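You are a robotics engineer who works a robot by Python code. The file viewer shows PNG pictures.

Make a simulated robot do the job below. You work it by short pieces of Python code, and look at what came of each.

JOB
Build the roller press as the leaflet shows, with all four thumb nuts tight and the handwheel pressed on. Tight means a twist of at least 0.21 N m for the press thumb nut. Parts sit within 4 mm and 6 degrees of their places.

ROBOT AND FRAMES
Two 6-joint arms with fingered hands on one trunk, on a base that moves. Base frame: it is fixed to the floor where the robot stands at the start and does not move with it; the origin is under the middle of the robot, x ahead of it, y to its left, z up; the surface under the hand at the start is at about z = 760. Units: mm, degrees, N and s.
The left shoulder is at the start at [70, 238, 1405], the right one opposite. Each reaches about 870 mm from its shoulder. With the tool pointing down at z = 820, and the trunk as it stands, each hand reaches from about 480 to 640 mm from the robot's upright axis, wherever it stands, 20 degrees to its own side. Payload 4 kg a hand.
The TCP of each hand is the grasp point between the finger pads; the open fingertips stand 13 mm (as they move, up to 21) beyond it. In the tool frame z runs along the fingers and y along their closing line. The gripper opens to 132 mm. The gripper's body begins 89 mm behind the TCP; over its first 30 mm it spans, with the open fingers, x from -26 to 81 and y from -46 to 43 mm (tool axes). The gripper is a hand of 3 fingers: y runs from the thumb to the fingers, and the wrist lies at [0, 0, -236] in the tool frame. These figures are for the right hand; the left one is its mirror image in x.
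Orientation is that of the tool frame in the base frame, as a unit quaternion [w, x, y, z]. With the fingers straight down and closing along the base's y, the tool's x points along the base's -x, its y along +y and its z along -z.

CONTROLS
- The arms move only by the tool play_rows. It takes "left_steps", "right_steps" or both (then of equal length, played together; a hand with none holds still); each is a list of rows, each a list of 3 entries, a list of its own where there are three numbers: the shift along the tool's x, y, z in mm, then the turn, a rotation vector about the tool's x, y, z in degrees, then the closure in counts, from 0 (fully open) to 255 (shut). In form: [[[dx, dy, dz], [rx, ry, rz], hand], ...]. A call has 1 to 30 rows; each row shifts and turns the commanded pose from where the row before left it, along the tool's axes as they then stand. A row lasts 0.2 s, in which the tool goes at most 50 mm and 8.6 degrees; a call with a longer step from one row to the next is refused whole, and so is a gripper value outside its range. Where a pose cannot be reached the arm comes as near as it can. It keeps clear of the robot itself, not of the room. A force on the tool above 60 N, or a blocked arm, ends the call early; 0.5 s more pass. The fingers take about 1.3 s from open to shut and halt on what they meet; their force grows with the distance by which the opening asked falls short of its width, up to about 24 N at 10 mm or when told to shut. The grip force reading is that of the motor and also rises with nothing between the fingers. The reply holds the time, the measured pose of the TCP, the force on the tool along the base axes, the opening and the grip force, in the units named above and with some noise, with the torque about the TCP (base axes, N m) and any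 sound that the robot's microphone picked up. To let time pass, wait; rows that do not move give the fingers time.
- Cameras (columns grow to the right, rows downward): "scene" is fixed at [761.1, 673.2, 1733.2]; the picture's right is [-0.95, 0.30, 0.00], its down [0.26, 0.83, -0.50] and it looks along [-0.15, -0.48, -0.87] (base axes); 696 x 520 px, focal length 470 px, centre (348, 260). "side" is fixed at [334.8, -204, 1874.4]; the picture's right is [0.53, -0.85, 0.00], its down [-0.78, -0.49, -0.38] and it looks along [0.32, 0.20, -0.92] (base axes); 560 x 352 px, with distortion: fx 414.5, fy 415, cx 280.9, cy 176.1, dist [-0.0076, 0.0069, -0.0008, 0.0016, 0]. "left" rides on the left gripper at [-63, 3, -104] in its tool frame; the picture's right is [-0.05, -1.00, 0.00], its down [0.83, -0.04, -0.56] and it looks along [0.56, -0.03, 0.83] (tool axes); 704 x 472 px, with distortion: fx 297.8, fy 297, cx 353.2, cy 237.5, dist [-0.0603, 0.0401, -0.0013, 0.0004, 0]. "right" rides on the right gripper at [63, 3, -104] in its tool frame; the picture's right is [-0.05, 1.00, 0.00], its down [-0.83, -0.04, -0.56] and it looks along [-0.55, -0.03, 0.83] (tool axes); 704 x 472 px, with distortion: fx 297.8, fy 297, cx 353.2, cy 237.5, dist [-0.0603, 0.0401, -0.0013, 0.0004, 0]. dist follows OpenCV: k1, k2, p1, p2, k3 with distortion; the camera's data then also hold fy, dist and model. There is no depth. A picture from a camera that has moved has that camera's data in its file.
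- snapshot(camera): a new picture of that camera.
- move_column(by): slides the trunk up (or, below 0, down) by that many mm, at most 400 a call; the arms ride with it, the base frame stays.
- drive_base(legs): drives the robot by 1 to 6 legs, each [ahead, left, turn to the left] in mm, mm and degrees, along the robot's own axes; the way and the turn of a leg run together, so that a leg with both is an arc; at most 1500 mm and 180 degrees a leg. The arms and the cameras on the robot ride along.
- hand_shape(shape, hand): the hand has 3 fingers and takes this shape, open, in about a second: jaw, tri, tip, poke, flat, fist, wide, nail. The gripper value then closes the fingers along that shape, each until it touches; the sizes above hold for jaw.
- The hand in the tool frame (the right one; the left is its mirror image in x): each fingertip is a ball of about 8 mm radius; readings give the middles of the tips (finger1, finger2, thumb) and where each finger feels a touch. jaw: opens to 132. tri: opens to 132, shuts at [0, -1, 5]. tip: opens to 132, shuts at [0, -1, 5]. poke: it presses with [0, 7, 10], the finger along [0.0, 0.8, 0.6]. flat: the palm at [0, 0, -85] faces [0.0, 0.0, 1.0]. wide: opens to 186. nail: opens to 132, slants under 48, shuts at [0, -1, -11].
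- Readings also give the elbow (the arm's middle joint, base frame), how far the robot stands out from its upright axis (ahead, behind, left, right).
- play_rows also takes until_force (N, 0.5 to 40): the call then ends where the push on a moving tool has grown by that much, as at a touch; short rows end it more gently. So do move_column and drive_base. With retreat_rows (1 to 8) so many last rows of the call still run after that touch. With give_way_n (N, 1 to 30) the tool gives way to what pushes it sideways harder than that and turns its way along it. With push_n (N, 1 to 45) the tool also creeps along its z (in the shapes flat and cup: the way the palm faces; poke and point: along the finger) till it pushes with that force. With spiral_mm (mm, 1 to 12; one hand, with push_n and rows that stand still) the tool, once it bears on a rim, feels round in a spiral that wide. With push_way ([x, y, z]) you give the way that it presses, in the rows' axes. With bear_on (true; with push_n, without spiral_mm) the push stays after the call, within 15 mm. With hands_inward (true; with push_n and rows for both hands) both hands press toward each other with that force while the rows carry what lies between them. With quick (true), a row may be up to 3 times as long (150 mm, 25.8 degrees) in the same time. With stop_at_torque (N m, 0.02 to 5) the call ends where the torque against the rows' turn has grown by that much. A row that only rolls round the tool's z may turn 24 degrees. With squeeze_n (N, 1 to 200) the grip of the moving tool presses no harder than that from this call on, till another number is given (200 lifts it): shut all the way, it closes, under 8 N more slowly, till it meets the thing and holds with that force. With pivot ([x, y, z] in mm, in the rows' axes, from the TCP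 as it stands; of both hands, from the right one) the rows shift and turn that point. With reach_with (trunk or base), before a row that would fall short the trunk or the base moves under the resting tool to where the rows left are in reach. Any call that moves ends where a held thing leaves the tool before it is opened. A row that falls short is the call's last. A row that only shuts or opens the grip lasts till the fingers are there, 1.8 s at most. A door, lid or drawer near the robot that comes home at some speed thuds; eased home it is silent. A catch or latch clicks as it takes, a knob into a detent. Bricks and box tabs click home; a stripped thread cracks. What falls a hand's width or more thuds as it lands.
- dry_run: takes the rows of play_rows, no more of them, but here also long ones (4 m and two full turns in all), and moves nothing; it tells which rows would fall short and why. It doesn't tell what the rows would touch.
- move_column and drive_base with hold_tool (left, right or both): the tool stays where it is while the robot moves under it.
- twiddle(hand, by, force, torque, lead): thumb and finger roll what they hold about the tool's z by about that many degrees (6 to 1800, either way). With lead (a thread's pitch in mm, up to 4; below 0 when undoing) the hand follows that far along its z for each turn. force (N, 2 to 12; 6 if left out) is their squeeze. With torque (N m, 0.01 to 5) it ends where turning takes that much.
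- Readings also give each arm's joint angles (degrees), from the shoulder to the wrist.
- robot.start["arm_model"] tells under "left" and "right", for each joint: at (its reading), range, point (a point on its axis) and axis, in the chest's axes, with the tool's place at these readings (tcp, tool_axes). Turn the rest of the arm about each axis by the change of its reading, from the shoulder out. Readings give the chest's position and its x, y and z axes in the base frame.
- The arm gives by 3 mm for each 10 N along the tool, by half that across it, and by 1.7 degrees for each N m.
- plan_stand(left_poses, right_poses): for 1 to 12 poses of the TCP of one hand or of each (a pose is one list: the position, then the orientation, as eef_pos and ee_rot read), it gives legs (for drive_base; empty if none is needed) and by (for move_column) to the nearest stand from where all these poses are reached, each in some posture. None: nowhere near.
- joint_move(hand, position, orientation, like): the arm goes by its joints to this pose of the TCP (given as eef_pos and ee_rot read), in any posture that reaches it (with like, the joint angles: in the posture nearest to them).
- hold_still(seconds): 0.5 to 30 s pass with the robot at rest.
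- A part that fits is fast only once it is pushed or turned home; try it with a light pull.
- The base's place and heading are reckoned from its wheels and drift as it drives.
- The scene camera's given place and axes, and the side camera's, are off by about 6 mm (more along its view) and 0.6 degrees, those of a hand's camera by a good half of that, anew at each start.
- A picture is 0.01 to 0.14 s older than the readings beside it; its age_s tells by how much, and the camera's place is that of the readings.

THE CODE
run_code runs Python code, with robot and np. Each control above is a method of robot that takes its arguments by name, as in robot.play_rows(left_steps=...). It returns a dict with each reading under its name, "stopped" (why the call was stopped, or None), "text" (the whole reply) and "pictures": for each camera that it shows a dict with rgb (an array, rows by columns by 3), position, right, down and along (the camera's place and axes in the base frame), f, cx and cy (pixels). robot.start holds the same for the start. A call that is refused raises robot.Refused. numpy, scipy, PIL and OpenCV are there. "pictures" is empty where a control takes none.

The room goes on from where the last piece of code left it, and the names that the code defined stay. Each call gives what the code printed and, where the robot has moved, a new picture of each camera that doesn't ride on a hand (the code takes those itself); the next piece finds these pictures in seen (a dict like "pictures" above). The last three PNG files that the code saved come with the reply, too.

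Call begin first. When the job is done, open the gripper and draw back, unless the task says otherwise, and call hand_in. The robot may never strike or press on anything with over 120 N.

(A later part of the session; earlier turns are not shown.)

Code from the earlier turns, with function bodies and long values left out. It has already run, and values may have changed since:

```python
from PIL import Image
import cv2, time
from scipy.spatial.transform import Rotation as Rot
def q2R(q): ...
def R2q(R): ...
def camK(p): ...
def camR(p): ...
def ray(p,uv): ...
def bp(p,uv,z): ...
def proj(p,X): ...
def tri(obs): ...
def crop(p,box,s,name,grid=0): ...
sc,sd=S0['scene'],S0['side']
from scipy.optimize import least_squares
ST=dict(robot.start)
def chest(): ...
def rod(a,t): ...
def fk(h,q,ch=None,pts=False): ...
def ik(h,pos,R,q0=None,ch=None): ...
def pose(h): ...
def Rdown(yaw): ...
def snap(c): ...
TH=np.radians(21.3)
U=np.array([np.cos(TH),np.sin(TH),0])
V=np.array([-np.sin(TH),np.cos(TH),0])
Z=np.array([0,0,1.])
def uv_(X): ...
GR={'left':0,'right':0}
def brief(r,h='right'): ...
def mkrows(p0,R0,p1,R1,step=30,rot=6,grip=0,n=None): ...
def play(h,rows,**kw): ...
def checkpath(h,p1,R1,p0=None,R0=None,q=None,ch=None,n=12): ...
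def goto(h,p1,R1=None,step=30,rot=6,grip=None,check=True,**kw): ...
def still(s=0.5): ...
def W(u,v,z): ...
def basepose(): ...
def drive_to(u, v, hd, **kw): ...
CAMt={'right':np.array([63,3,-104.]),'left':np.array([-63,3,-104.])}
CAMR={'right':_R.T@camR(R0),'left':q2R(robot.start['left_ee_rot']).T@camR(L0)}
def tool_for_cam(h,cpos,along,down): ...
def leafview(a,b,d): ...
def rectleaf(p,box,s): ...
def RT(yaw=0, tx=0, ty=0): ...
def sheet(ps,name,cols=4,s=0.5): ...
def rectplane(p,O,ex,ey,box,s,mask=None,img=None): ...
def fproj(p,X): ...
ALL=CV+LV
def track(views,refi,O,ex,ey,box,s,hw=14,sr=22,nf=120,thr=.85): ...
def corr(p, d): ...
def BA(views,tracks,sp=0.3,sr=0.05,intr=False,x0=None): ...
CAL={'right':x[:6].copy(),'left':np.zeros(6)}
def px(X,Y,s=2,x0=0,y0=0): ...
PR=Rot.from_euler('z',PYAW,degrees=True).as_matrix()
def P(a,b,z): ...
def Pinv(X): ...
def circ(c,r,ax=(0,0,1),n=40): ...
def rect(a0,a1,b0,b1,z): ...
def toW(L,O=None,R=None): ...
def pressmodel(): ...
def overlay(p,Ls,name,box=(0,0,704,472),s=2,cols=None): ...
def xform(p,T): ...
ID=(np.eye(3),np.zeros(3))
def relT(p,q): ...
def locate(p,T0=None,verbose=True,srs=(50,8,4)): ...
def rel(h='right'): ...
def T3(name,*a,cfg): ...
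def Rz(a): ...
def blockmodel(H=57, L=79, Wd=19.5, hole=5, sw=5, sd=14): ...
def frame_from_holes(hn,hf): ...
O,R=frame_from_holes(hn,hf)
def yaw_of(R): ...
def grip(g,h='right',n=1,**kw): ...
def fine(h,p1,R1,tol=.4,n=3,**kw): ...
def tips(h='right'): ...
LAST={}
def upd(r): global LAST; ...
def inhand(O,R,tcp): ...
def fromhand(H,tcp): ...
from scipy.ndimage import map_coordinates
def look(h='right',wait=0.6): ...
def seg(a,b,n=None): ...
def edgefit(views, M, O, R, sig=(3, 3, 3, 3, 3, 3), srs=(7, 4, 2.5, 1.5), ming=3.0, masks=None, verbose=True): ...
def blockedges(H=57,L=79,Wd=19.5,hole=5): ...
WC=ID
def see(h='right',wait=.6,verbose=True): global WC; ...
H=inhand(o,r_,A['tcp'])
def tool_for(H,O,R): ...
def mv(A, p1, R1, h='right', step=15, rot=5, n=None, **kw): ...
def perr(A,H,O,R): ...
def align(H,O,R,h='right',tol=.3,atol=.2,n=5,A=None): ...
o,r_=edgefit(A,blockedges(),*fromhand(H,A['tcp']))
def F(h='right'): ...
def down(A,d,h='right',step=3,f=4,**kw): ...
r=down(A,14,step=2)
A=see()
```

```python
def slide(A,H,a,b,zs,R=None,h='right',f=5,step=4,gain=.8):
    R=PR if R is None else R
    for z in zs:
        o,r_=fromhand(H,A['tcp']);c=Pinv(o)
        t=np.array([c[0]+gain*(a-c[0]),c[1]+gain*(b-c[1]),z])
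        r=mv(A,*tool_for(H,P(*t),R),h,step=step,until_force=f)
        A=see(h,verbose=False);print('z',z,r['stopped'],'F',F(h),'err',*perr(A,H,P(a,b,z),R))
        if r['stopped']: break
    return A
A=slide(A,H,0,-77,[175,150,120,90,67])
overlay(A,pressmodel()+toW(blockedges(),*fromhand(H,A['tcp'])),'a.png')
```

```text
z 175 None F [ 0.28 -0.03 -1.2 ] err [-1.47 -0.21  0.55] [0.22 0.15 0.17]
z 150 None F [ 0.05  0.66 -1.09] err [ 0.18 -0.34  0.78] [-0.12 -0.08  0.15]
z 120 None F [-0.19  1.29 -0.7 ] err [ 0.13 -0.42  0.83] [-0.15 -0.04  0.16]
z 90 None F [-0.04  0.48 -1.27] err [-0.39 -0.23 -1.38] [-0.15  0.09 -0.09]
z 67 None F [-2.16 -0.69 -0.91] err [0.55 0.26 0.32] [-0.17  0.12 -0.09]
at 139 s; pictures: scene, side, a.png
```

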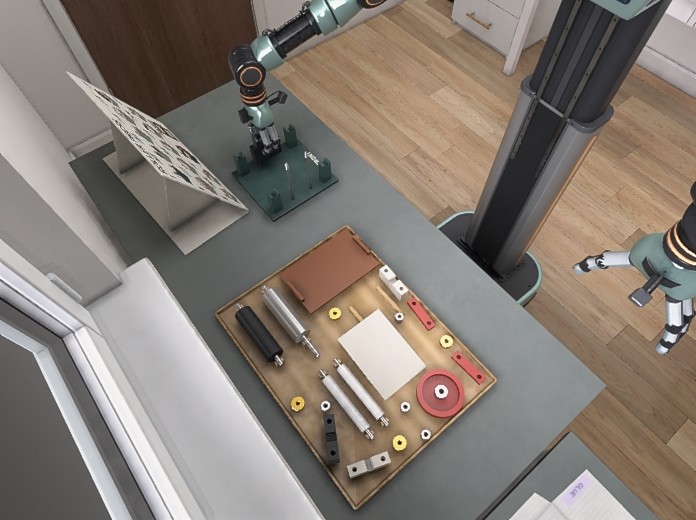

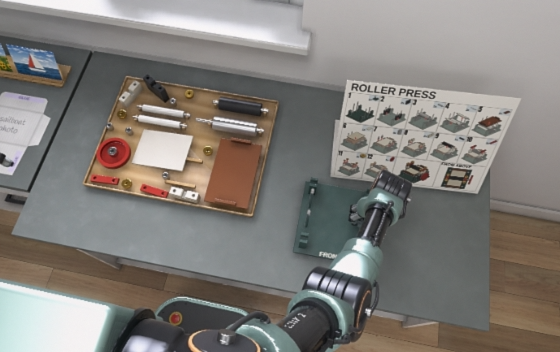

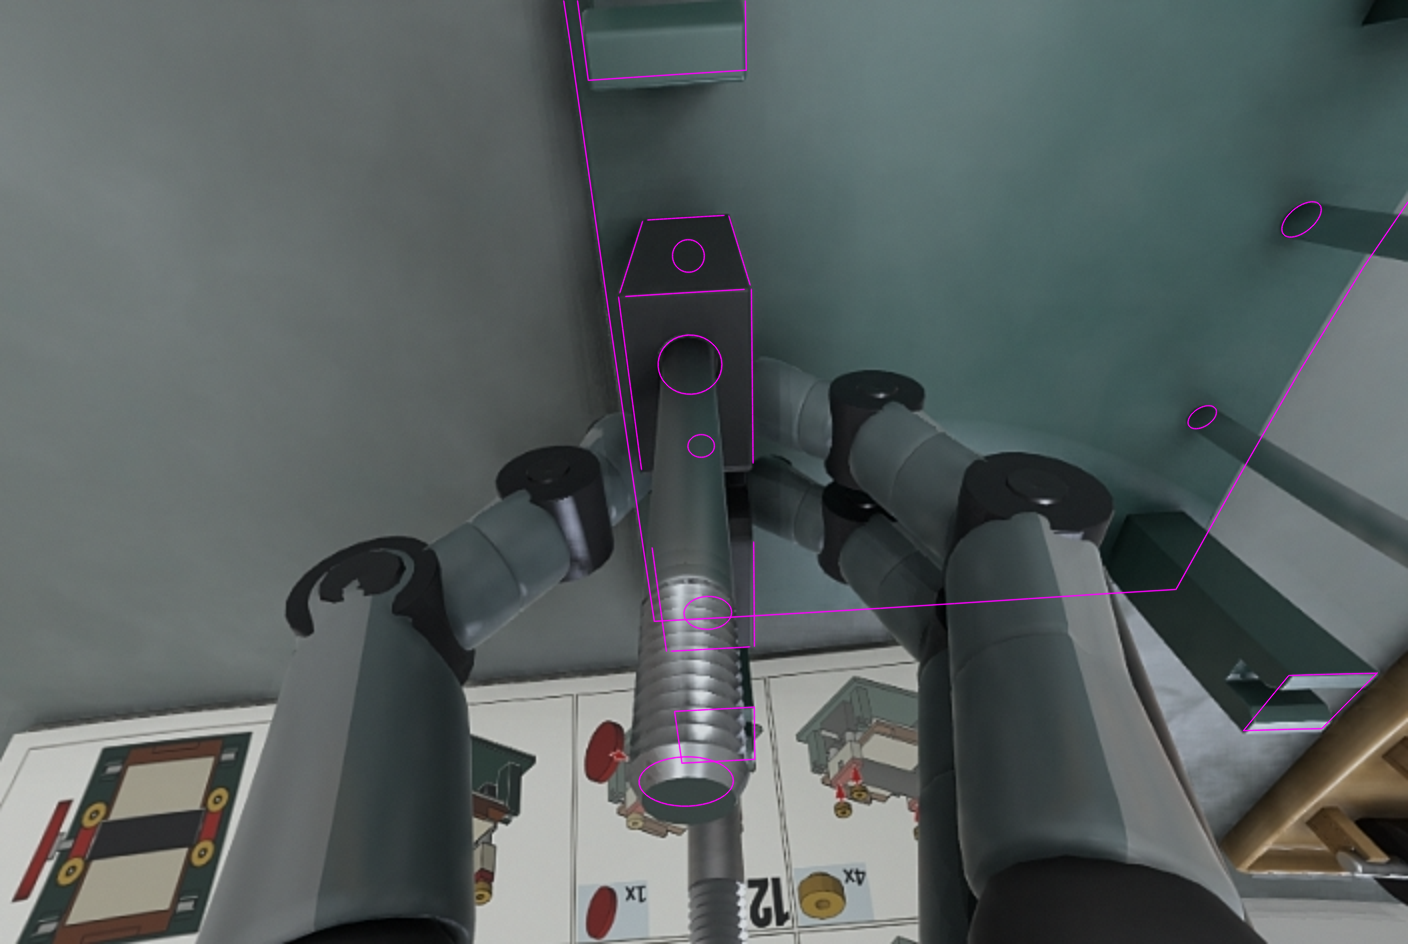

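```python
r=down(A,11,step=1,f=2.5);brief(r)
A=see();print(F(),*perr(A,H,P(0,-77,57),PR),Pinv(A['tcp'][0]));tips()
```

```text
t=141.3 stop=stopped in row 10 (right hand): the force on the tool changed by as much as was asked; the commanded pose now lies on the row's line, as far along as the tool got p=[ 715.  -224.   817.3] uvz=[ 584.79 -468.42  817.3 ] F=[-3.2, 1.1, -1.2] T=[-0.03, -0.01, -0.01] w=16.4 g=23.6
   right_touch [[12.0, 10.1, 3.7], [-12.5, 10.3, 4.0], [0.0, -10.0, 4.2]]
locate n 22 med 0.04 shift at tcp [-0.9  -1.29  0.53] rot [-0.07  0.06 -0.09]
[-2.35  0.34 -1.07] [0.58 0.16 1.65] [-0.14  0.08 -0.1 ] [ -0.05 -77.32  43.95]
16.4 23.8 [[12.2, 14.1, 4.4], [-12.1, 14.5, 3.8], [0.1, -15.9, 4.5]] {'right_touch': [[12.2, 10.3, 4.6], [-11.1, 10.2, 4.1], [0.7, -10.5, 3.6]]}
at 142 s; pictures: scene, side
```

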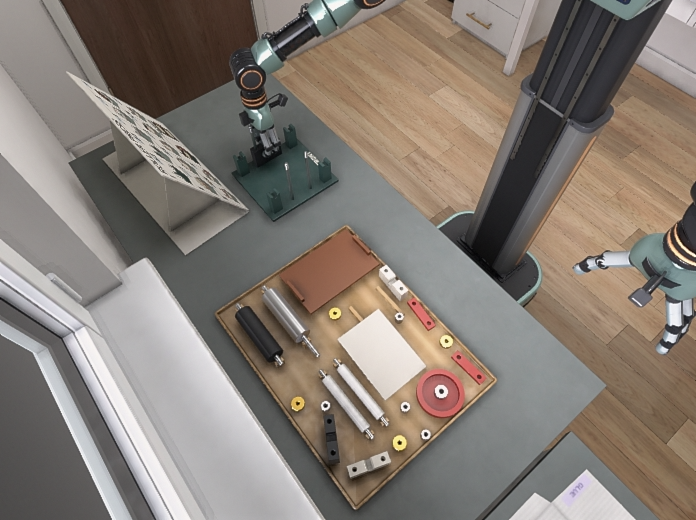

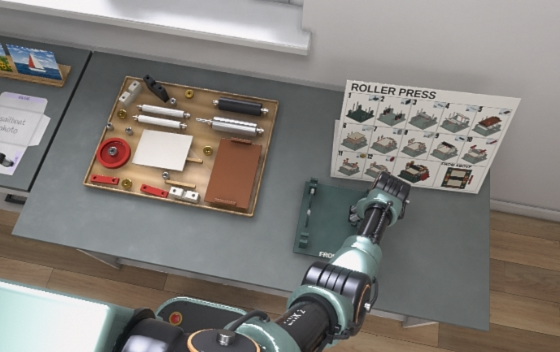

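```python
r=grip(175,n=2);brief(r)
A=see()
o,r_=edgefit(A,blockedges(),P(0,-77,57),PR,srs=(4,2.5,1.5));print(Pinv(o))
r=mv(A,A['tcp'][0]+Z*150,A['tcp'][1],step=15);brief(r)
r=goto('right',P(-10,0,200),RT(0))
A=see()
o,r_=edgefit(A,blockedges()[:8],P(0,-77,57),PR,srs=(3,2,1.5),sig=(2,2,2,.3,.3,2));print(Pinv(o))
overlay(A,pressmodel()+toW(blockmodel(),P(0,-77,57),PR),'a.png',(130,0,600,300),2.5)
```

```text
t=143.9 stop=None p=[ 715.9 -222.9  816.5] uvz=[ 586.03 -467.73  816.5 ] F=[0.0, 0.3, 0.6] T=[0.05, -0.02, -0.03] w=41.6 g=0.0
locate n 21 med 0.04 shift at tcp [-1.25 -0.4  -0.47] rot [ 0.03  0.02 -0.11]
fit [ 0.43 -0.71  0.77 -0.07  0.09 -0.43] n 165 med 0.23
[  0.43 -77.71  57.77]
t=146.9 stop=None p=[ 717.8 -222.4  967.7] uvz=[ 587.98 -467.95  967.7 ] F=[0.1, -0.6, -0.4] T=[-0.01, 0.0, -0.01] w=41.6 g=0.0
locate n 107 med 0.05 shift at tcp [-0.66 -1.23 -0.13] rot [-0.01 -0.06 -0.1 ]
fit [ 0.34  0.22  2.51 -0.01  0.01  0.03] n 124 med 0.28
[  0.34 -76.78  59.51]
at 149 s; pictures: scene, side, a.png
```

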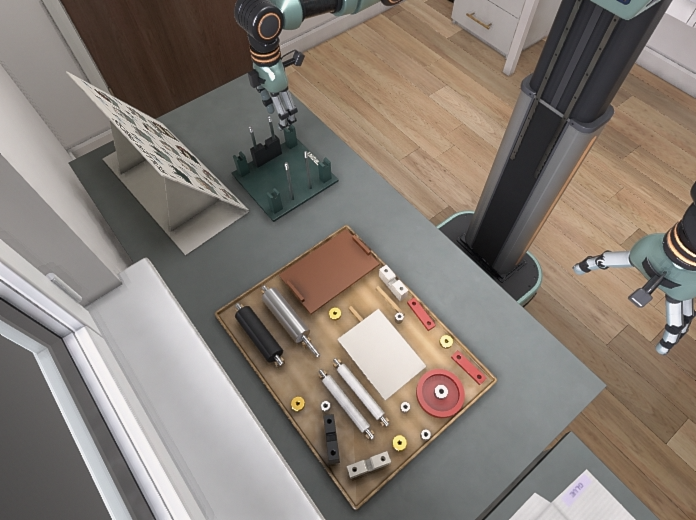

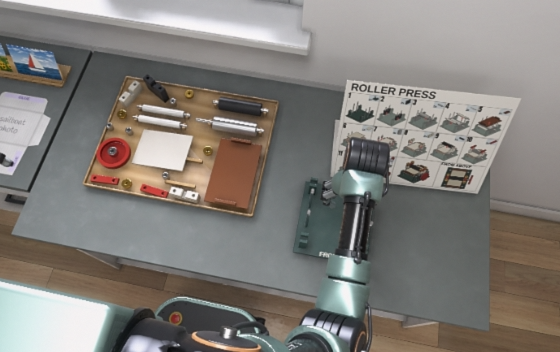

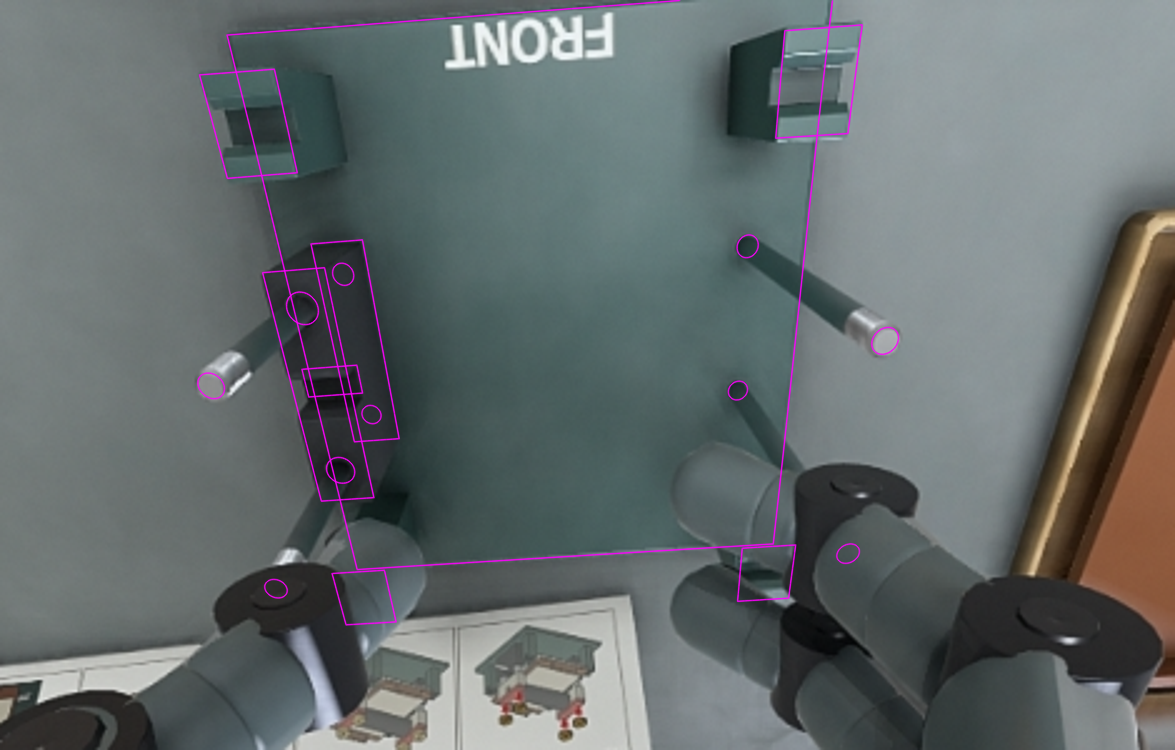

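```python
X_,e=tri([(sc,(148,258)),(sd,(309,48))]);print('sill',uv_(X_),e)
print([uv_(bp(sc,a,X_[2])) for a in [(148,258),(322,519),(122,273)]],[uv_(bp(sd,a,X_[2])) for a in [(309,48),(0,12)]])
def simchest(u,v,hd,zc):
    Rb=Rz(np.degrees(TH)+hd);return (W(u,v,zc)+Rb@np.array([3,0,0]),Rb)
for zc in (1400,1370,1340):
  for z in (805,950):
    print(zc,z,ik('right',W(885,220,z),RT(61),[20,20,0,70,10,-90,-90],simchest(250,60,47,zc)))
```

```text
sill [ 975.25 -239.16  972.08] [6.03, 4.03]
[array([ 968.54, -228.93,  972.08]), array([973.73, 316.82, 972.08]), array([1020.56, -229.79,  972.08])] [array([ 986.03, -245.21,  972.08]), array([946.8 , 634.57, 972.08])]
1400 805 (array([  30.5 ,   11.83,    0.  ,   44.74,   10.37,  -76.15, -112.6 ]), 0.002665780002652701, 34.8259398432691)
1400 950 (array([  27.27,   15.72,    0.  ,   75.77,   14.24, -103.67, -107.96]), 0.0026657800026754536, 11.328610366839584)
1370 805 (array([  28.13,   12.63,    0.  ,   54.03,   11.09,  -83.02, -111.43]), 0.002665780002623698, 31.97887064770775)
1370 950 (array([  28.41,   16.47,    0.  ,   79.41,   15.12, -108.37, -107.18]), 0.00266578000266916, 6.634185739106172)
1340 805 (array([  26.92,   13.44,    0.  ,   61.27,   11.86,  -89.01, -110.42]), 0.0026657800026467886, 25.99413037218926)
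1340 950 (array([  29.98,   17.16,    0.  ,   82.44,   15.99, -112.88, -106.46]), 0.0026657800026557966, 2.1184479319277187)
at 149 s; pictures: none, as the robot has not moved
```

```python
def drive_to(u,v,hd,**kw):
    p,t=basepose(); d=W(u,v,0)-p; T=np.degrees(TH)+hd; dt=T-t; legs=[]
    def tr(t):
        c,s=np.cos(np.radians(t)),np.sin(np.radians(t))
        if np.linalg.norm(d)>5: legs.append([float(c*d[0]+s*d[1]),float(-s*d[0]+c*d[1]),0])
    if dt>1: legs.append([0,0,float(dt)]);tr(T)
    elif dt<-1: tr(t);legs.append([0,0,float(dt)])
    else: tr(t)
    if not legs: return
    r=upd(robot.drive_base(legs=legs,**kw)); p,t=basepose()
    print('base',uv_(p),round(t-np.degrees(TH),1),r['stopped']); return r
def column(zc,**kw):
    d=zc-ST['chest position'][2]
    if abs(d)>3: return upd(robot.move_column(by=float(d),**kw))
r=drive_to(250,60,47)
column(1390);brief(LAST)
TV2=[]
for u,v,z,y in [(830,150,900,20),(860,200,900,61),(870,260,900,110),(800,290,900,30)]:
    r=goto('right',W(u,v,z),RT(y),rot=7)
    if r['stopped']: brief(r);break
    TV2.append(look())
O,R=frame_from_holes(W(872.2,196.9,824.2),W(898.6,244.4,824.2))
sheet([overlay(p,toW(blockmodel(),O,R),None,s=1) for p in TV2],'a.png',2,1)
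```

```text
base [112.39 -25.57   0.  ] 48.1 stopped in leg 2: the robot was blocked (the scanner: something stands in the base's way); the commanded pose is now the measured one
t=154.8 stop=None p=[621.5 323.5 890. ] uvz=[696.56  75.64 890.  ] F=[0.7, 1.4, -0.5] T=[0.02, 0.0, 0.01] w=41.6 g=0.1
Traceback (most recent call last):
  File "code40", line 20, in <module>
    r=goto('right',W(u,v,z),RT(y),rot=7)
  File "code6", line 34, in goto
    if e>3: raise Exception(f'unreachable e={e} q={q}')
            ^^^^^^^^^^^^^^^^^^^^^^^^^^^^^^^^^^^^^^^^^^^
Exception: unreachable e=24.286979349686096 q=[  60.96   14.69    0.     10.73    7.31  -69.65 -117.96]
at 157 s; pictures: scene, side
```

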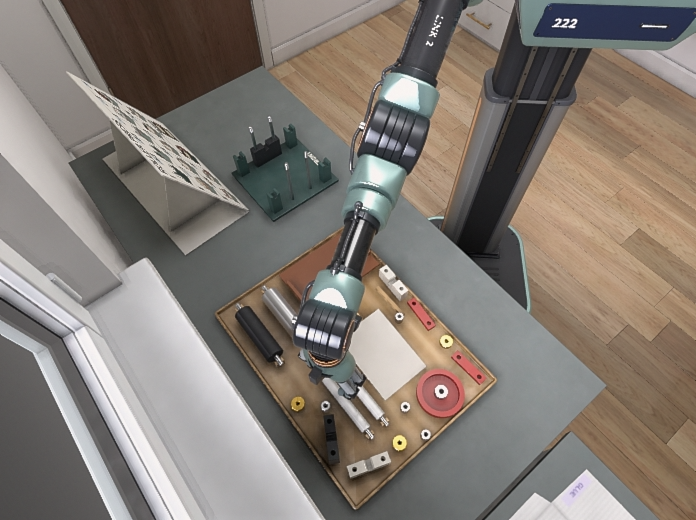

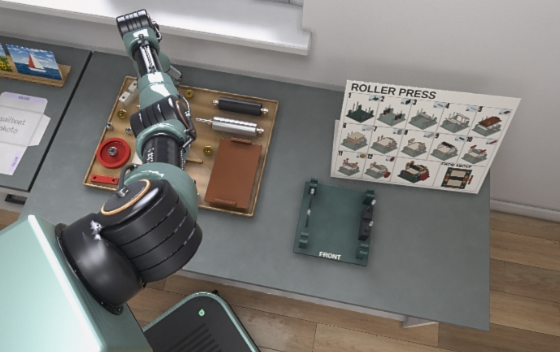

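```python
def drive_to_(u,v,hd,**kw):
    r=drive_to(u,v,hd,**kw)
    if r and r['stopped']: raise Exception(r['stopped'])
    return r
pl,Rl=pose('left');print(uv_(pl),ST['left_joint angles'])
for yw,ty in[(90,0),(90,-15),(90,15)]:
    R2=Rz(yw)@Rl@Rot.from_euler('y',ty,degrees=True).as_matrix();print(checkpath('left',pl,R2),(R2@CAMR['left'])[:,2]@np.array([U,V,Z]).T)
r=goto('left',pl,Rz(90)@Rl,rot=8);brief(r,'left')
L=look('left');Image.fromarray(L['rgb']).resize((1408,944),Image.BICUBIC).save('a.png')
```

```text
[  49.59  510.67 1034.5 ] [-24.7, 93.1, 0.0, 124.8, 77.8, -68.3, 127.7]
(array([   9.45,   41.  ,    0.  ,  100.78,   42.92, -115.  ,  172.  ]), 113.66428468037881, 1.4210854715202004e-14, np.float64(14.868197596350925)) [ 0.44 -0.35 -0.83]
(array([  -7.6 ,   14.64,    0.  ,  128.69,  -11.6 , -115.  ,  172.  ]), 78.28670296669792, 1.4210854715202004e-14, np.float64(15.814812567740137)) [ 0.26 -0.19 -0.95]
(array([-43.7 , 114.98,   0.  , 102.85, 132.39, -44.19, 172.  ]), 47.56543207523967, 2.842170943040401e-14, np.float64(16.407867865713655)) [ 0.58 -0.48 -0.66]
Traceback (most recent call last):
  File "code41", line 9, in <module>
    r=goto('left',pl,Rz(90)@Rl,rot=8);brief(r,'left')
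  File "code6", line 34, in goto
    if e>3: raise Exception(f'unreachable e={e} q={q}')
            ^^^^^^^^^^^^^^^^^^^^^^^^^^^^^^^^^^^^^^^^^^^
Exception: unreachable e=113.66428468037881 q=[   9.45   41.      0.    100.78   42.92 -115.    172.  ]
at 157 s; pictures: none, as the robot has not moved
```

```python
r=play('left',[[[0,0,0],[0,0,18],0]]*15);brief(r,'left');print(ST['left_joint angles'])
pl2,Rl2=pose('left')
R2=Rl2@Rot.from_euler('y',15,degrees=True).as_matrix();print(checkpath('left',pl2-Z*100,R2))
r=goto('left',pl2-Z*100,R2);brief(r,'left')
L=look('left');Image.fromarray(L['rgb']).resize((1408,944),Image.BICUBIC).save('a.png')
```

```text
t=160.5 stop=None p=[-140.2  491.  1033.4] uvz=[  47.73  508.39 1033.4 ] F=[0.1, 0.2, -0.3] T=[0.01, -0.01, 0.01] w=131.8 g=0.0
[-25.7, 95.5, 0.0, 124.8, 79.2, -66.3, -141.8]
(array([ -58.2 ,  118.17,    0.  ,  108.02,  117.66,  -22.28, -172.  ]), 8.16136335978711, 2.842170943040401e-14, np.float64(9.092068692621936))
Traceback (most recent call last):
  File "code42", line 5, in <module>
    r=goto('left',pl2-Z*100,R2);brief(r,'left')
  File "code6", line 34, in goto
    if e>3: raise Exception(f'unreachable e={e} q={q}')
            ^^^^^^^^^^^^^^^^^^^^^^^^^^^^^^^^^^^^^^^^^^^
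Exception: unreachable e=8.16136335978711 q=[ -58.2   118.17    0.    108.02  117.66  -22.28 -172.  ]
at 161 s; pictures: scene, side
```

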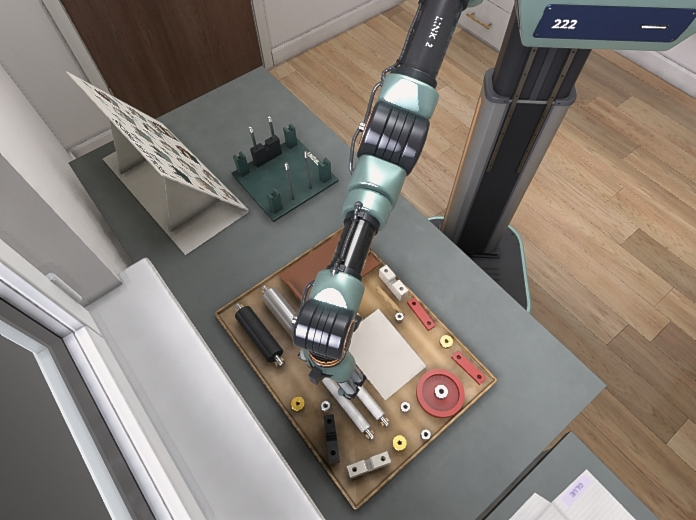

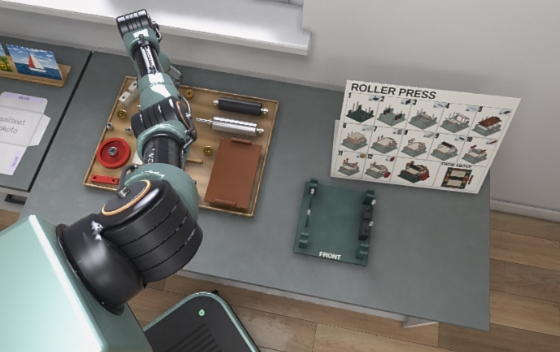

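```python
print(checkpath('left',pl2-Z*180,Rl2))
r=goto('left',pl2-Z*180,Rl2);brief(r,'left')
L=look('left');Image.fromarray(L['rgb'][::-1,::-1]).resize((1408,944),Image.BICUBIC).save('a.png');print(uv_(L['position']))
```

```text
(array([ -66.  ,  126.95,    0.  ,  111.45,   70.98,  -17.65, -120.64]), 57.802014888063546, 1.4210854715202004e-14, np.float64(15.106621783864199))
Traceback (most recent call last):
  File "code43", line 3, in <module>
    r=goto('left',pl2-Z*180,Rl2);brief(r,'left')
  File "code6", line 34, in goto
    if e>3: raise Exception(f'unreachable e={e} q={q}')
            ^^^^^^^^^^^^^^^^^^^^^^^^^^^^^^^^^^^^^^^^^^^
Exception: unreachable e=57.802014888063546 q=[ -66.    126.95    0.    111.45   70.98  -17.65 -120.64]
at 161 s; pictures: none, as the robot has not moved
```

```python
L=look('left');Image.fromarray(L['rgb'][::-1,::-1]).resize((1408,944),Image.BICUBIC).save('a.png');print(uv_(L['position']))
b,t=basepose()
for x_,y_,z_ in[(420,400,850),(400,450,800),(380,420,950)]:
    print(ik('left',b+Rz(t)@np.array([x_,y_,z_]),Rl2,[10,22,0,88,22,-99,-140]),uv_(b+Rz(t)@np.array([x_,y_,z_])))
```

```text
[  -1.41  549.44 1135.9 ]
(array([  -3.31,   29.7 ,    0.  ,   96.28,   29.23,  -90.66, -172.  ]), 32.172831144556106, 2.842170943040401e-14) [ 95.15 554.17 850.  ]
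(array([  -8.18,   33.23,    0.  ,   90.54,   30.49,  -79.77, -172.  ]), 50.40293860916318, 2.842170943040401e-14) [ 44.58 572.68 800.  ]
(array([  -7.92,   48.65,    0.  ,  109.74,   48.51,  -95.8 , -165.41]), 0.001343499693460322, 6.5898720073110155) [ 53.55 537.76 950.  ]
at 161 s; pictures: scene, side, a.png
```

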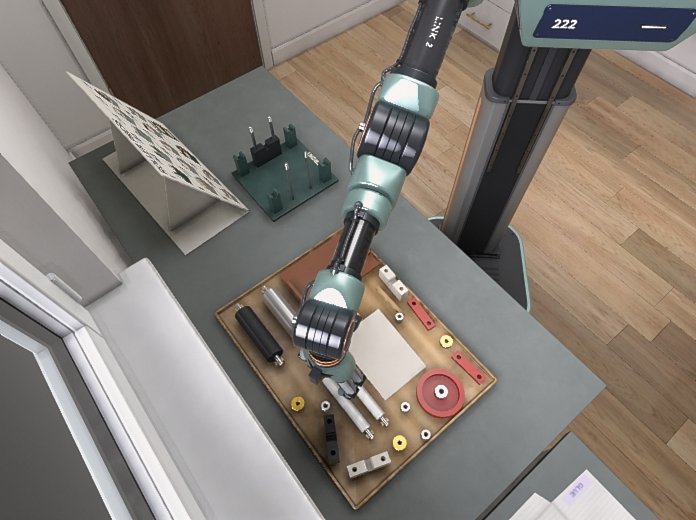

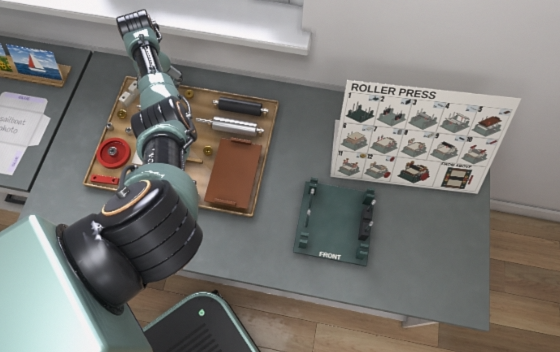

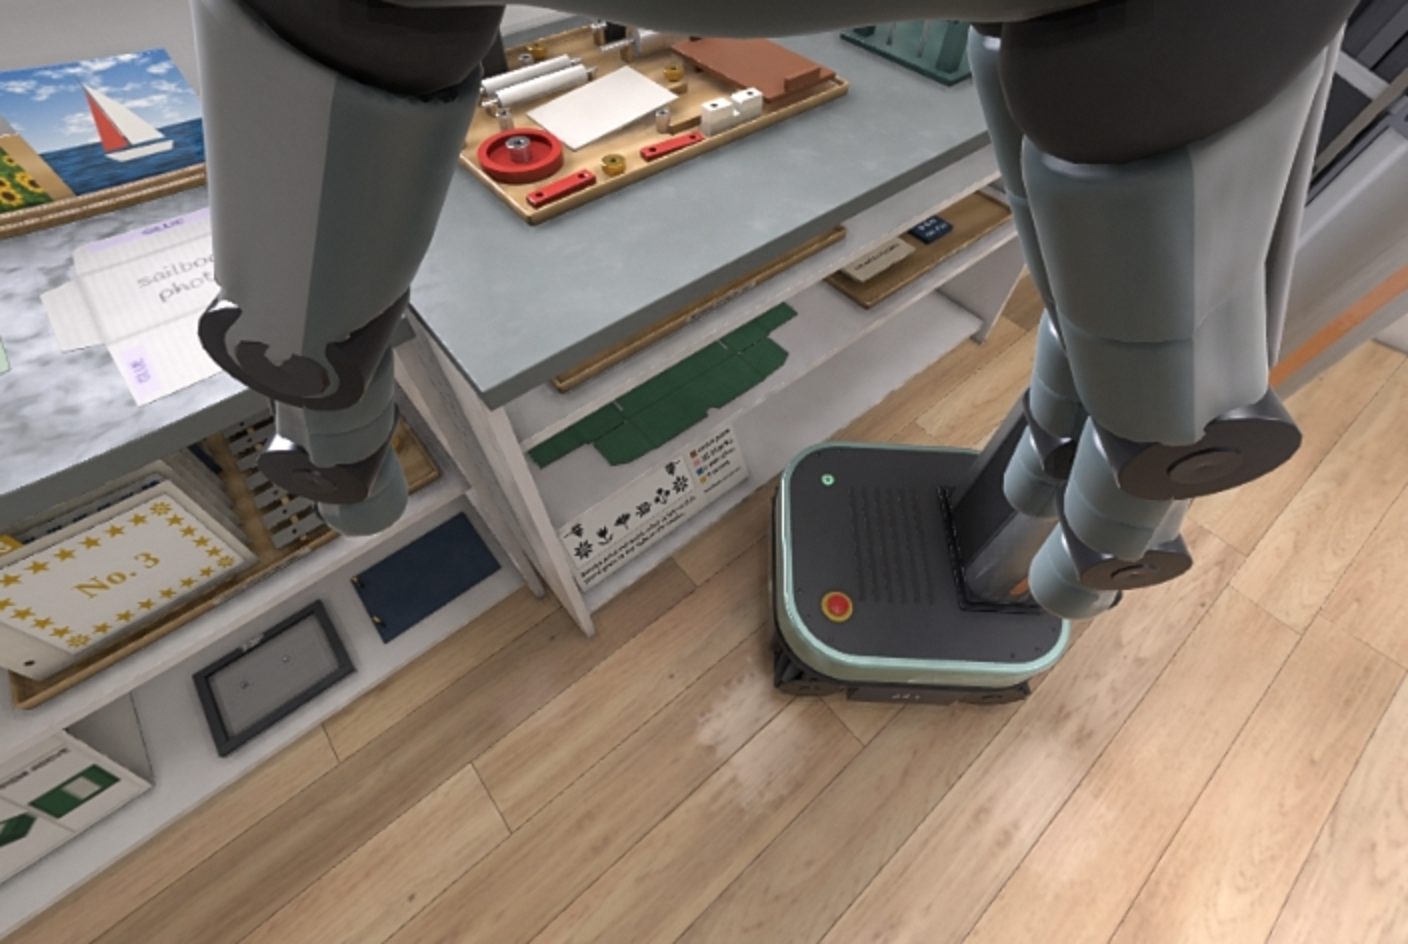

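```python
def rp(X,Y): return (703-(X/2-.5),471-(Y/2-.5))
print('panel foot',uv_(bp(L,rp(592,636),0)),uv_(bp(L,rp(980,344),0)))
for z in (40,60,80): print('bottom shelf',z,uv_(bp(L,rp(595,608),z)),uv_(bp(L,rp(975,330),z)))
print('table corner',uv_(bp(L,rp(484,390),763)))
b,t=basepose()
for pt in [(780,490),(795,455),(830,443),(900,445),(782,590),(800,635),(840,660),(1000,670),(1060,650)]:
    X_=bp(L,rp(*pt),270);print(pt,uv_(X_),Rz(t).T@(X_-b))
for zc in (1400,1350):
  for z in (780,900,950):
    print(zc,z,ik('right',W(890,220,z),RT(61),[20,50,0,70,40,-90,-90],simchest(165,50,90,zc)))
```

```text
panel foot [410.1  475.96   0.  ] [ 427.01 -786.78    0.  ]
bottom shelf 40 [437.97 443.84  40.  ] [ 452.63 -773.46   40.  ]
bottom shelf 60 [429.95 445.77  60.  ] [ 444.34 -749.32   60.  ]
bottom shelf 80 [421.93 447.69  80.  ] [ 436.05 -725.18   80.  ]
table corner [363.86 482.04 763.  ]
(780, 490) [324.99 102.84 270.  ] [237.56 -72.48 270.  ]
(795, 455) [361.95  31.57 270.  ] [ 209.2  -147.59  270.  ]
(830, 443) [341.53 -36.81 270.  ] [ 144.66 -178.06  270.  ]
(900, 445) [ 258.72 -134.02  270.  ] [  17.   -181.34  270.  ]
(782, 590) [189.85 224.87 270.  ] [238.13 109.6  270.  ]
(800, 635) [121.05 252.64 270.  ] [212.86 179.35 270.  ]
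(840, 660) [ 57.54 233.19 270.  ] [155.97 213.63 270.  ]
(1000, 670) [-100.69   62.46  270.  ] [-76.77 217.39 270.  ]
(1060, 650) [-140.37  -32.29  270.  ] [-173.8   183.64  270.  ]
1400 780 (array([ -12.05,   53.91,    0.  ,   33.15,   79.72,  -53.38, -118.31]), 0.0026657800025938856, 31.150362134890194)
1400 900 (array([ -66.  ,   88.47,    0.  ,   61.43,  136.35,  -37.55, -115.07]), 14.262775916888751, 2.948752353404416e-11)
1400 950 (array([ -62.84,   90.  ,    0.  ,   54.38,  138.92,  -48.73, -118.69]), 45.127820945348724, 3.1649734797653437)
1350 780 (array([ -31.99,   64.68,    0.  ,   52.27,   92.56,  -50.17, -106.96]), 0.002665780002561737, 34.010725511595915)
1350 900 (array([ -62.84,   90.  ,    0.  ,   54.38,  138.92,  -48.73, -118.69]), 45.127820945348724, 3.1649734797653437)
1350 950 (array([ -54.98,   90.  ,    0.  ,   46.73,  134.92,  -61.97, -119.92]), 69.84595168849036, 11.02375271713192)
at 161 s; pictures: none, as the robot has not moved
```

```python
def umax(hd): return 425-(169*np.cos(np.radians(hd))+125*abs(np.sin(np.radians(hd)))+100)-18
for hd in (0,15,30,45,55,65,75):
    best=None
    for ang in range(-30,21,10):
        u=umax(hd);dv=np.tan(np.radians(ang))*(890-u)
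        for zc in (1250,1300,1350,1400):
            ch=simchest(u,220+dv,hd,zc)
            s=[ik('right',W(890,220,z),RT(61),[20,40,0,50,30,-80,-110],ch) for z in(775,860)]
            if max(a[1] for a in s)>1: continue
            sc_=min(min(a[2] for a in s),s[0][0][3]-15,(85-s[1][0][1]))
            if best is None or sc_>best[0]: best=(sc_,round(u),round(220+dv),zc,s[0][0],s[1][0])
    print(hd,best)
```

```text
0 None
15 None
30 None
45 (20.41327619143773, 99, 359, 1250, array([  32.31,   45.51,    0.  ,   38.38,   37.3 ,  -82.46, -140.32]), array([  28.61,   52.36,    0.  ,   54.49,   44.06,  -94.59, -133.49]))
55 (np.float64(21.333851903638873), 108, 220, 1300, array([  28.76,   42.65,    0.  ,   36.33,   37.49,  -76.52, -130.12]), array([  21.66,   50.6 ,    0.  ,   56.58,   45.77,  -89.13, -121.19]))
65 (np.float64(23.235035984803893), 122, 85, 1300, array([  27.4 ,   42.85,    0.  ,   38.24,   38.15,  -76.99, -119.23]), array([  20.7 ,   50.89,    0.  ,   57.75,   46.41,  -89.18, -110.46]))
75 (20.21045353250109, 143, -52, 1250, array([  28.68,   46.2 ,    0.  ,   43.21,   39.44,  -83.53, -107.95]), array([  25.74,   53.33,    0.  ,   57.89,   46.32,  -94.79, -101.34]))
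at 161 s; pictures: none, as the robot has not moved
```

```python
def RB(x,y,z):
    b,t=basepose();return b+Rz(t)@np.array([x,y,z],float)
r=goto('right',RB(470,-400,930),RT(48));brief(r)
r=drive_to_(98,-25,48)
r=drive_to_(98,150,60)
r=goto('right',W(800,170,930),RT(40));brief(r)
column(1320,hold_tool='right');brief(LAST);print(ST['right_joint angles'])
TV2=[]
for u,v,z,y in [(830,130,890,20),(860,190,890,61),(865,260,890,100),(790,290,890,30)]:
    r=goto('right',W(u,v,z),RT(y),rot=7)
    if r['stopped']: brief(r);break
    TV2.append(look())
O,R=frame_from_holes(W(872.2,196.9,824.2),W(898.6,244.4,824.2))
sheet([overlay(p,toW(blockmodel(),O,R),None,s=1) for p in TV2],'a.png',2,1)
```

```text
t=162.6 stop=None p=[654.1 315.3 933.9] uvz=[723.95  56.16 933.9 ] F=[-0.5, -0.1, 0.0] T=[0.02, 0.01, -0.01] w=41.6 g=0.0
base [ 95.68 -23.56   0.  ] 48.2 None
base [ 97.64 156.84   0.  ] 60.4 None
t=169.7 stop=None p=[683.3 448.4 930.4] uvz=[799.51 169.56 930.4 ] F=[-1.0, 0.3, 0.7] T=[0.01, 0.02, -0.03] w=41.7 g=0.0
t=171.0 stop=None p=[683.2 448.7 930.5] uvz=[799.52 169.88 930.5 ] F=[-0.5, -0.3, 0.5] T=[-0.02, -0.01, 0.01] w=41.7 g=0.1
[-26.4, 83.3, 0.0, 87.6, 84.3, -63.3, -72.7]
at 181 s; pictures: scene, side, a.png
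```

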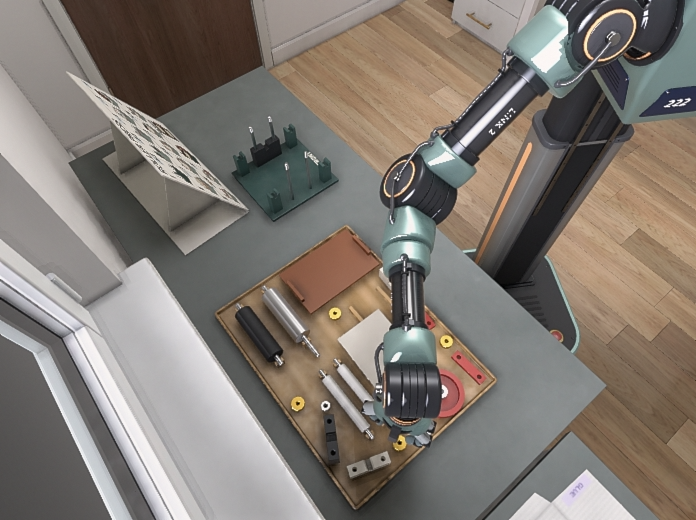

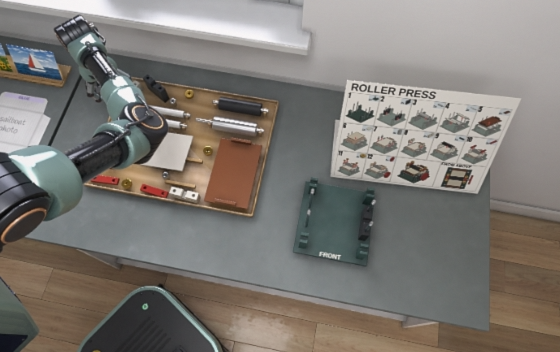

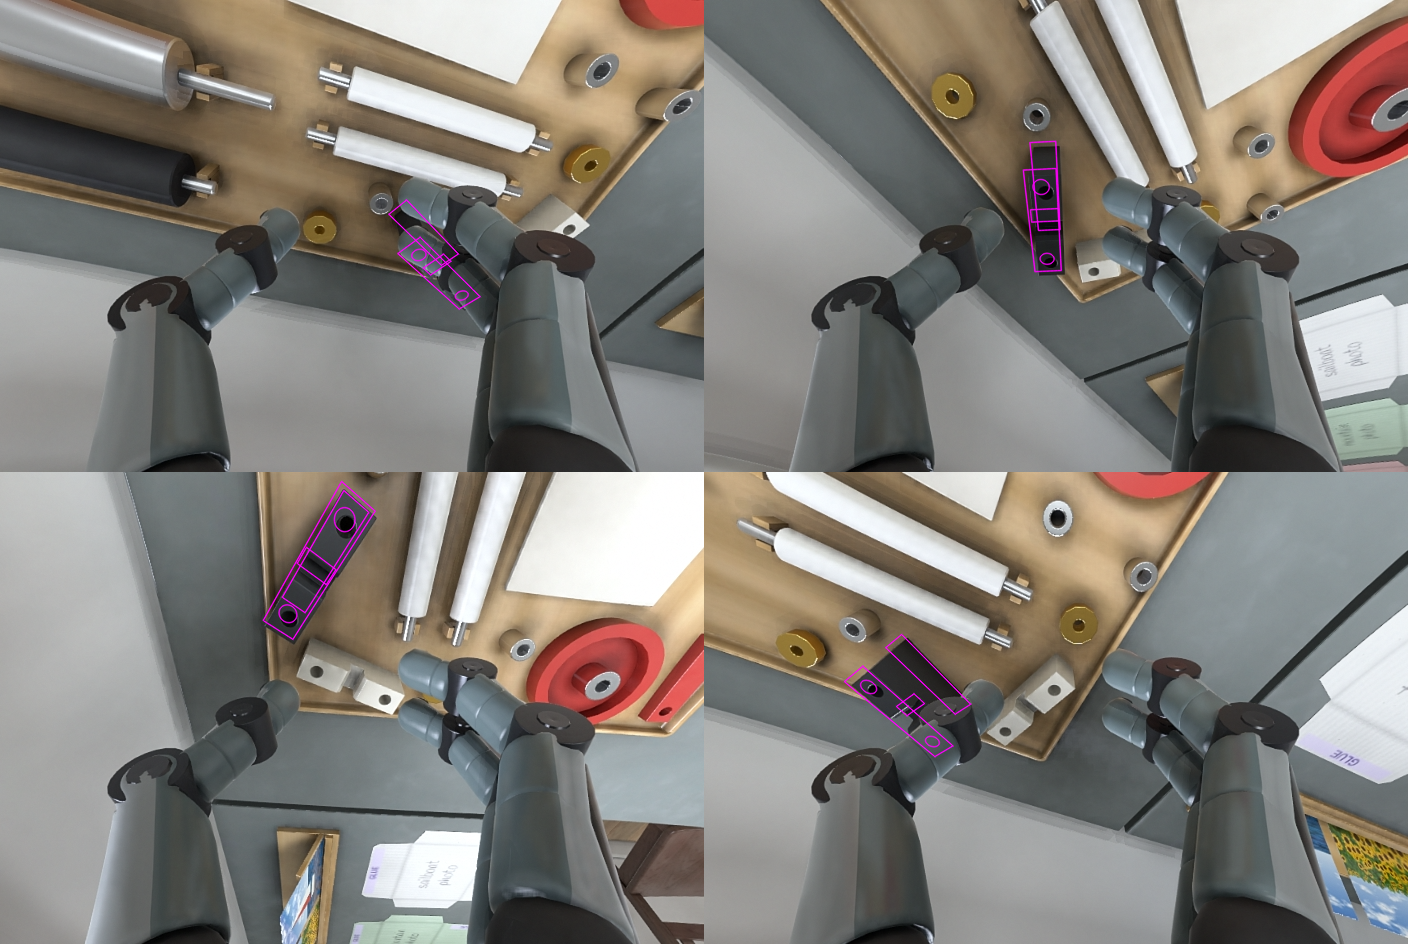

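```python
O,R=edgefit([TV2[1],TV2[2]],blockedges()[:8],O,R,sig=(5,5,1,.1,.1,5),srs=(8,5,3,1.5));print(uv_(O),yaw_of(R))
r=goto('right',O+Z*35,RT(yaw_of(R)),rot=7);brief(r);print(ST['right_joint angles'])
A=look()
O,R=edgefit(A,blockedges(),O,R,sig=(3,3,1,.1,.1,3),srs=(5,3,1.5));print(uv_(O),yaw_of(R))
overlay(A,toW(blockmodel(),O,R),'a.png',(200,50,550,350),2.5)
```

```text
fit [ 1.78  2.38  2.38  0.    0.02 -0.15] n 314 med 0.47
[884.19 223.36 826.58] 60.781194827783
t=182.0 stop=None p=[747.  528.2 860.3] uvz=[887.84 220.77 860.3 ] F=[-0.2, -0.5, 0.5] T=[-0.01, 0.02, -0.02] w=41.7 g=0.1
[28.5, 45.2, 0.0, 39.7, 39.2, -80.4, -124.5]
fit [ 2.75 -0.51 -1.12 -0.12  0.02 -0.04] n 270 med 0.29
[885.98 225.52 825.46] 60.74301833522297
at 183 s; pictures: scene, side, a.png
```

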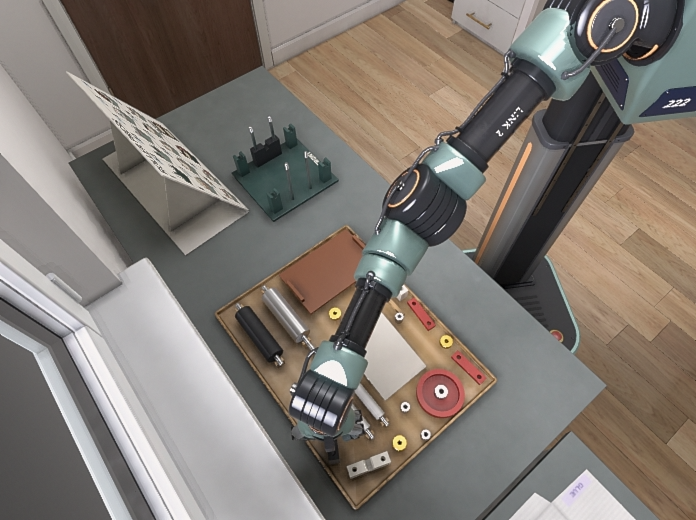

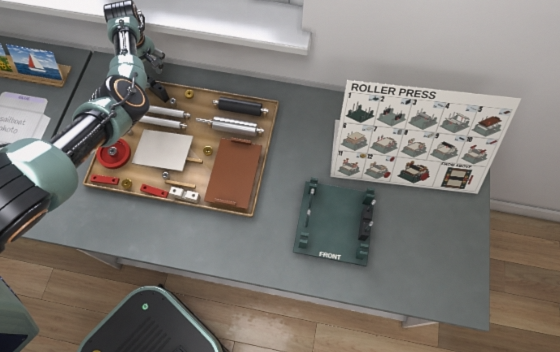

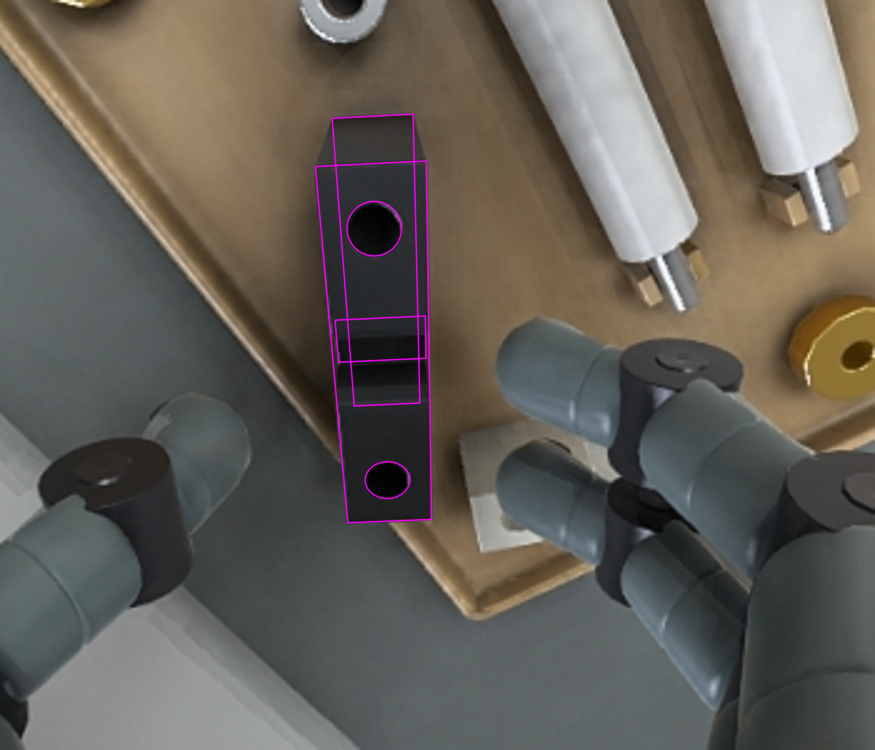

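```python
FLIP=np.diag([-1.,1,-1])
def pick(A,O,R,edges,depth,h='right',sig=(2,2,1,.1,.1,2),lift=70,off=(0,0),g=255,**kw):
    Rt=R@FLIP
    def tg(O,R): return O+R@np.array([off[0],off[1],0.])-Z*depth
    r=mv(A,tg(O,R)+Z*6,Rt,h,step=6,until_force=6)
    if r['stopped']: brief(r,h);raise Exception('stopped')
    A=look(h)
    if edges is not None: O,R=edgefit(A,edges,O,R,sig=sig,srs=(5,3,1.5))
    print('  before grip',A['tcp'][1].T@(tg(O,R)-A['tcp'][0]))
    r=mv(A,tg(O,R),R@FLIP,h,step=3,until_force=6)
    if r['stopped']: brief(r,h);raise Exception('stopped')
    r=grip(g,h,n=3,**kw);tips(h);print('  F',F(h))
    A=look(h);H=inhand(O,R,A['tcp'])
    p,Rt=A['tcp']
    r=mv(A,p+Z*16,Rt,h,step=4)
    if r['stopped']: brief(r,h);raise Exception('stopped')
    if lift>16: r=mv(A,p+Z*(lift-16),Rt,h,step=12)
    A=look(h);print('  lifted F',F(h),r['stopped']);tips(h)
    return A,H
def refit(A,H,edges,**kw):
    o,r_=edgefit(A,edges,*fromhand(H,A['tcp']),**kw);H=inhand(o,r_,A['tcp'])
    print('  H',H[0],np.degrees(Rot.from_matrix(H[1]@FLIP).as_rotvec()));return H
A,H=pick(A,O,R,blockedges(),14.5,lift=75)
H=refit(A,H,blockedges())
overlay(A,toW(blockedges(),*fromhand(H,A['tcp'])),'a.png',(200,50,550,350),2.5)
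```

```text
fit [ 0.33 -0.45 -1.06 -0.08  0.   -0.08] n 261 med 0.29
  before grip [ 0.37 -0.3   6.66]
16.8 24.3 [[13.0, 14.4, 4.6], [-11.6, 13.5, 5.3], [-0.1, -16.9, 2.7]] {'right_touch': [[12.1, 9.3, 5.0], [-10.7, 9.3, 5.2], [0.0, -11.2, 4.8]]}
  F [-0.1  -0.21  0.06]
  lifted F [-0.28  0.08 -1.21] None
16.7 24.5 [[13.0, 14.4, 4.6], [-11.6, 13.5, 5.3], [-0.1, -16.9, 2.7]] {'right_touch': [[12.0, 9.9, 5.3], [-10.6, 8.5, 5.1], [-0.1, -10.6, 4.2]]}
fit [-1.65  2.63  0.78 -1.78 -0.63 -0.51] n 260 med 0.28
  H [  0.05  -0.13 -15.23] [ 1.91 -0.73  0.88]
at 192 s; pictures: scene, side, a.png
```

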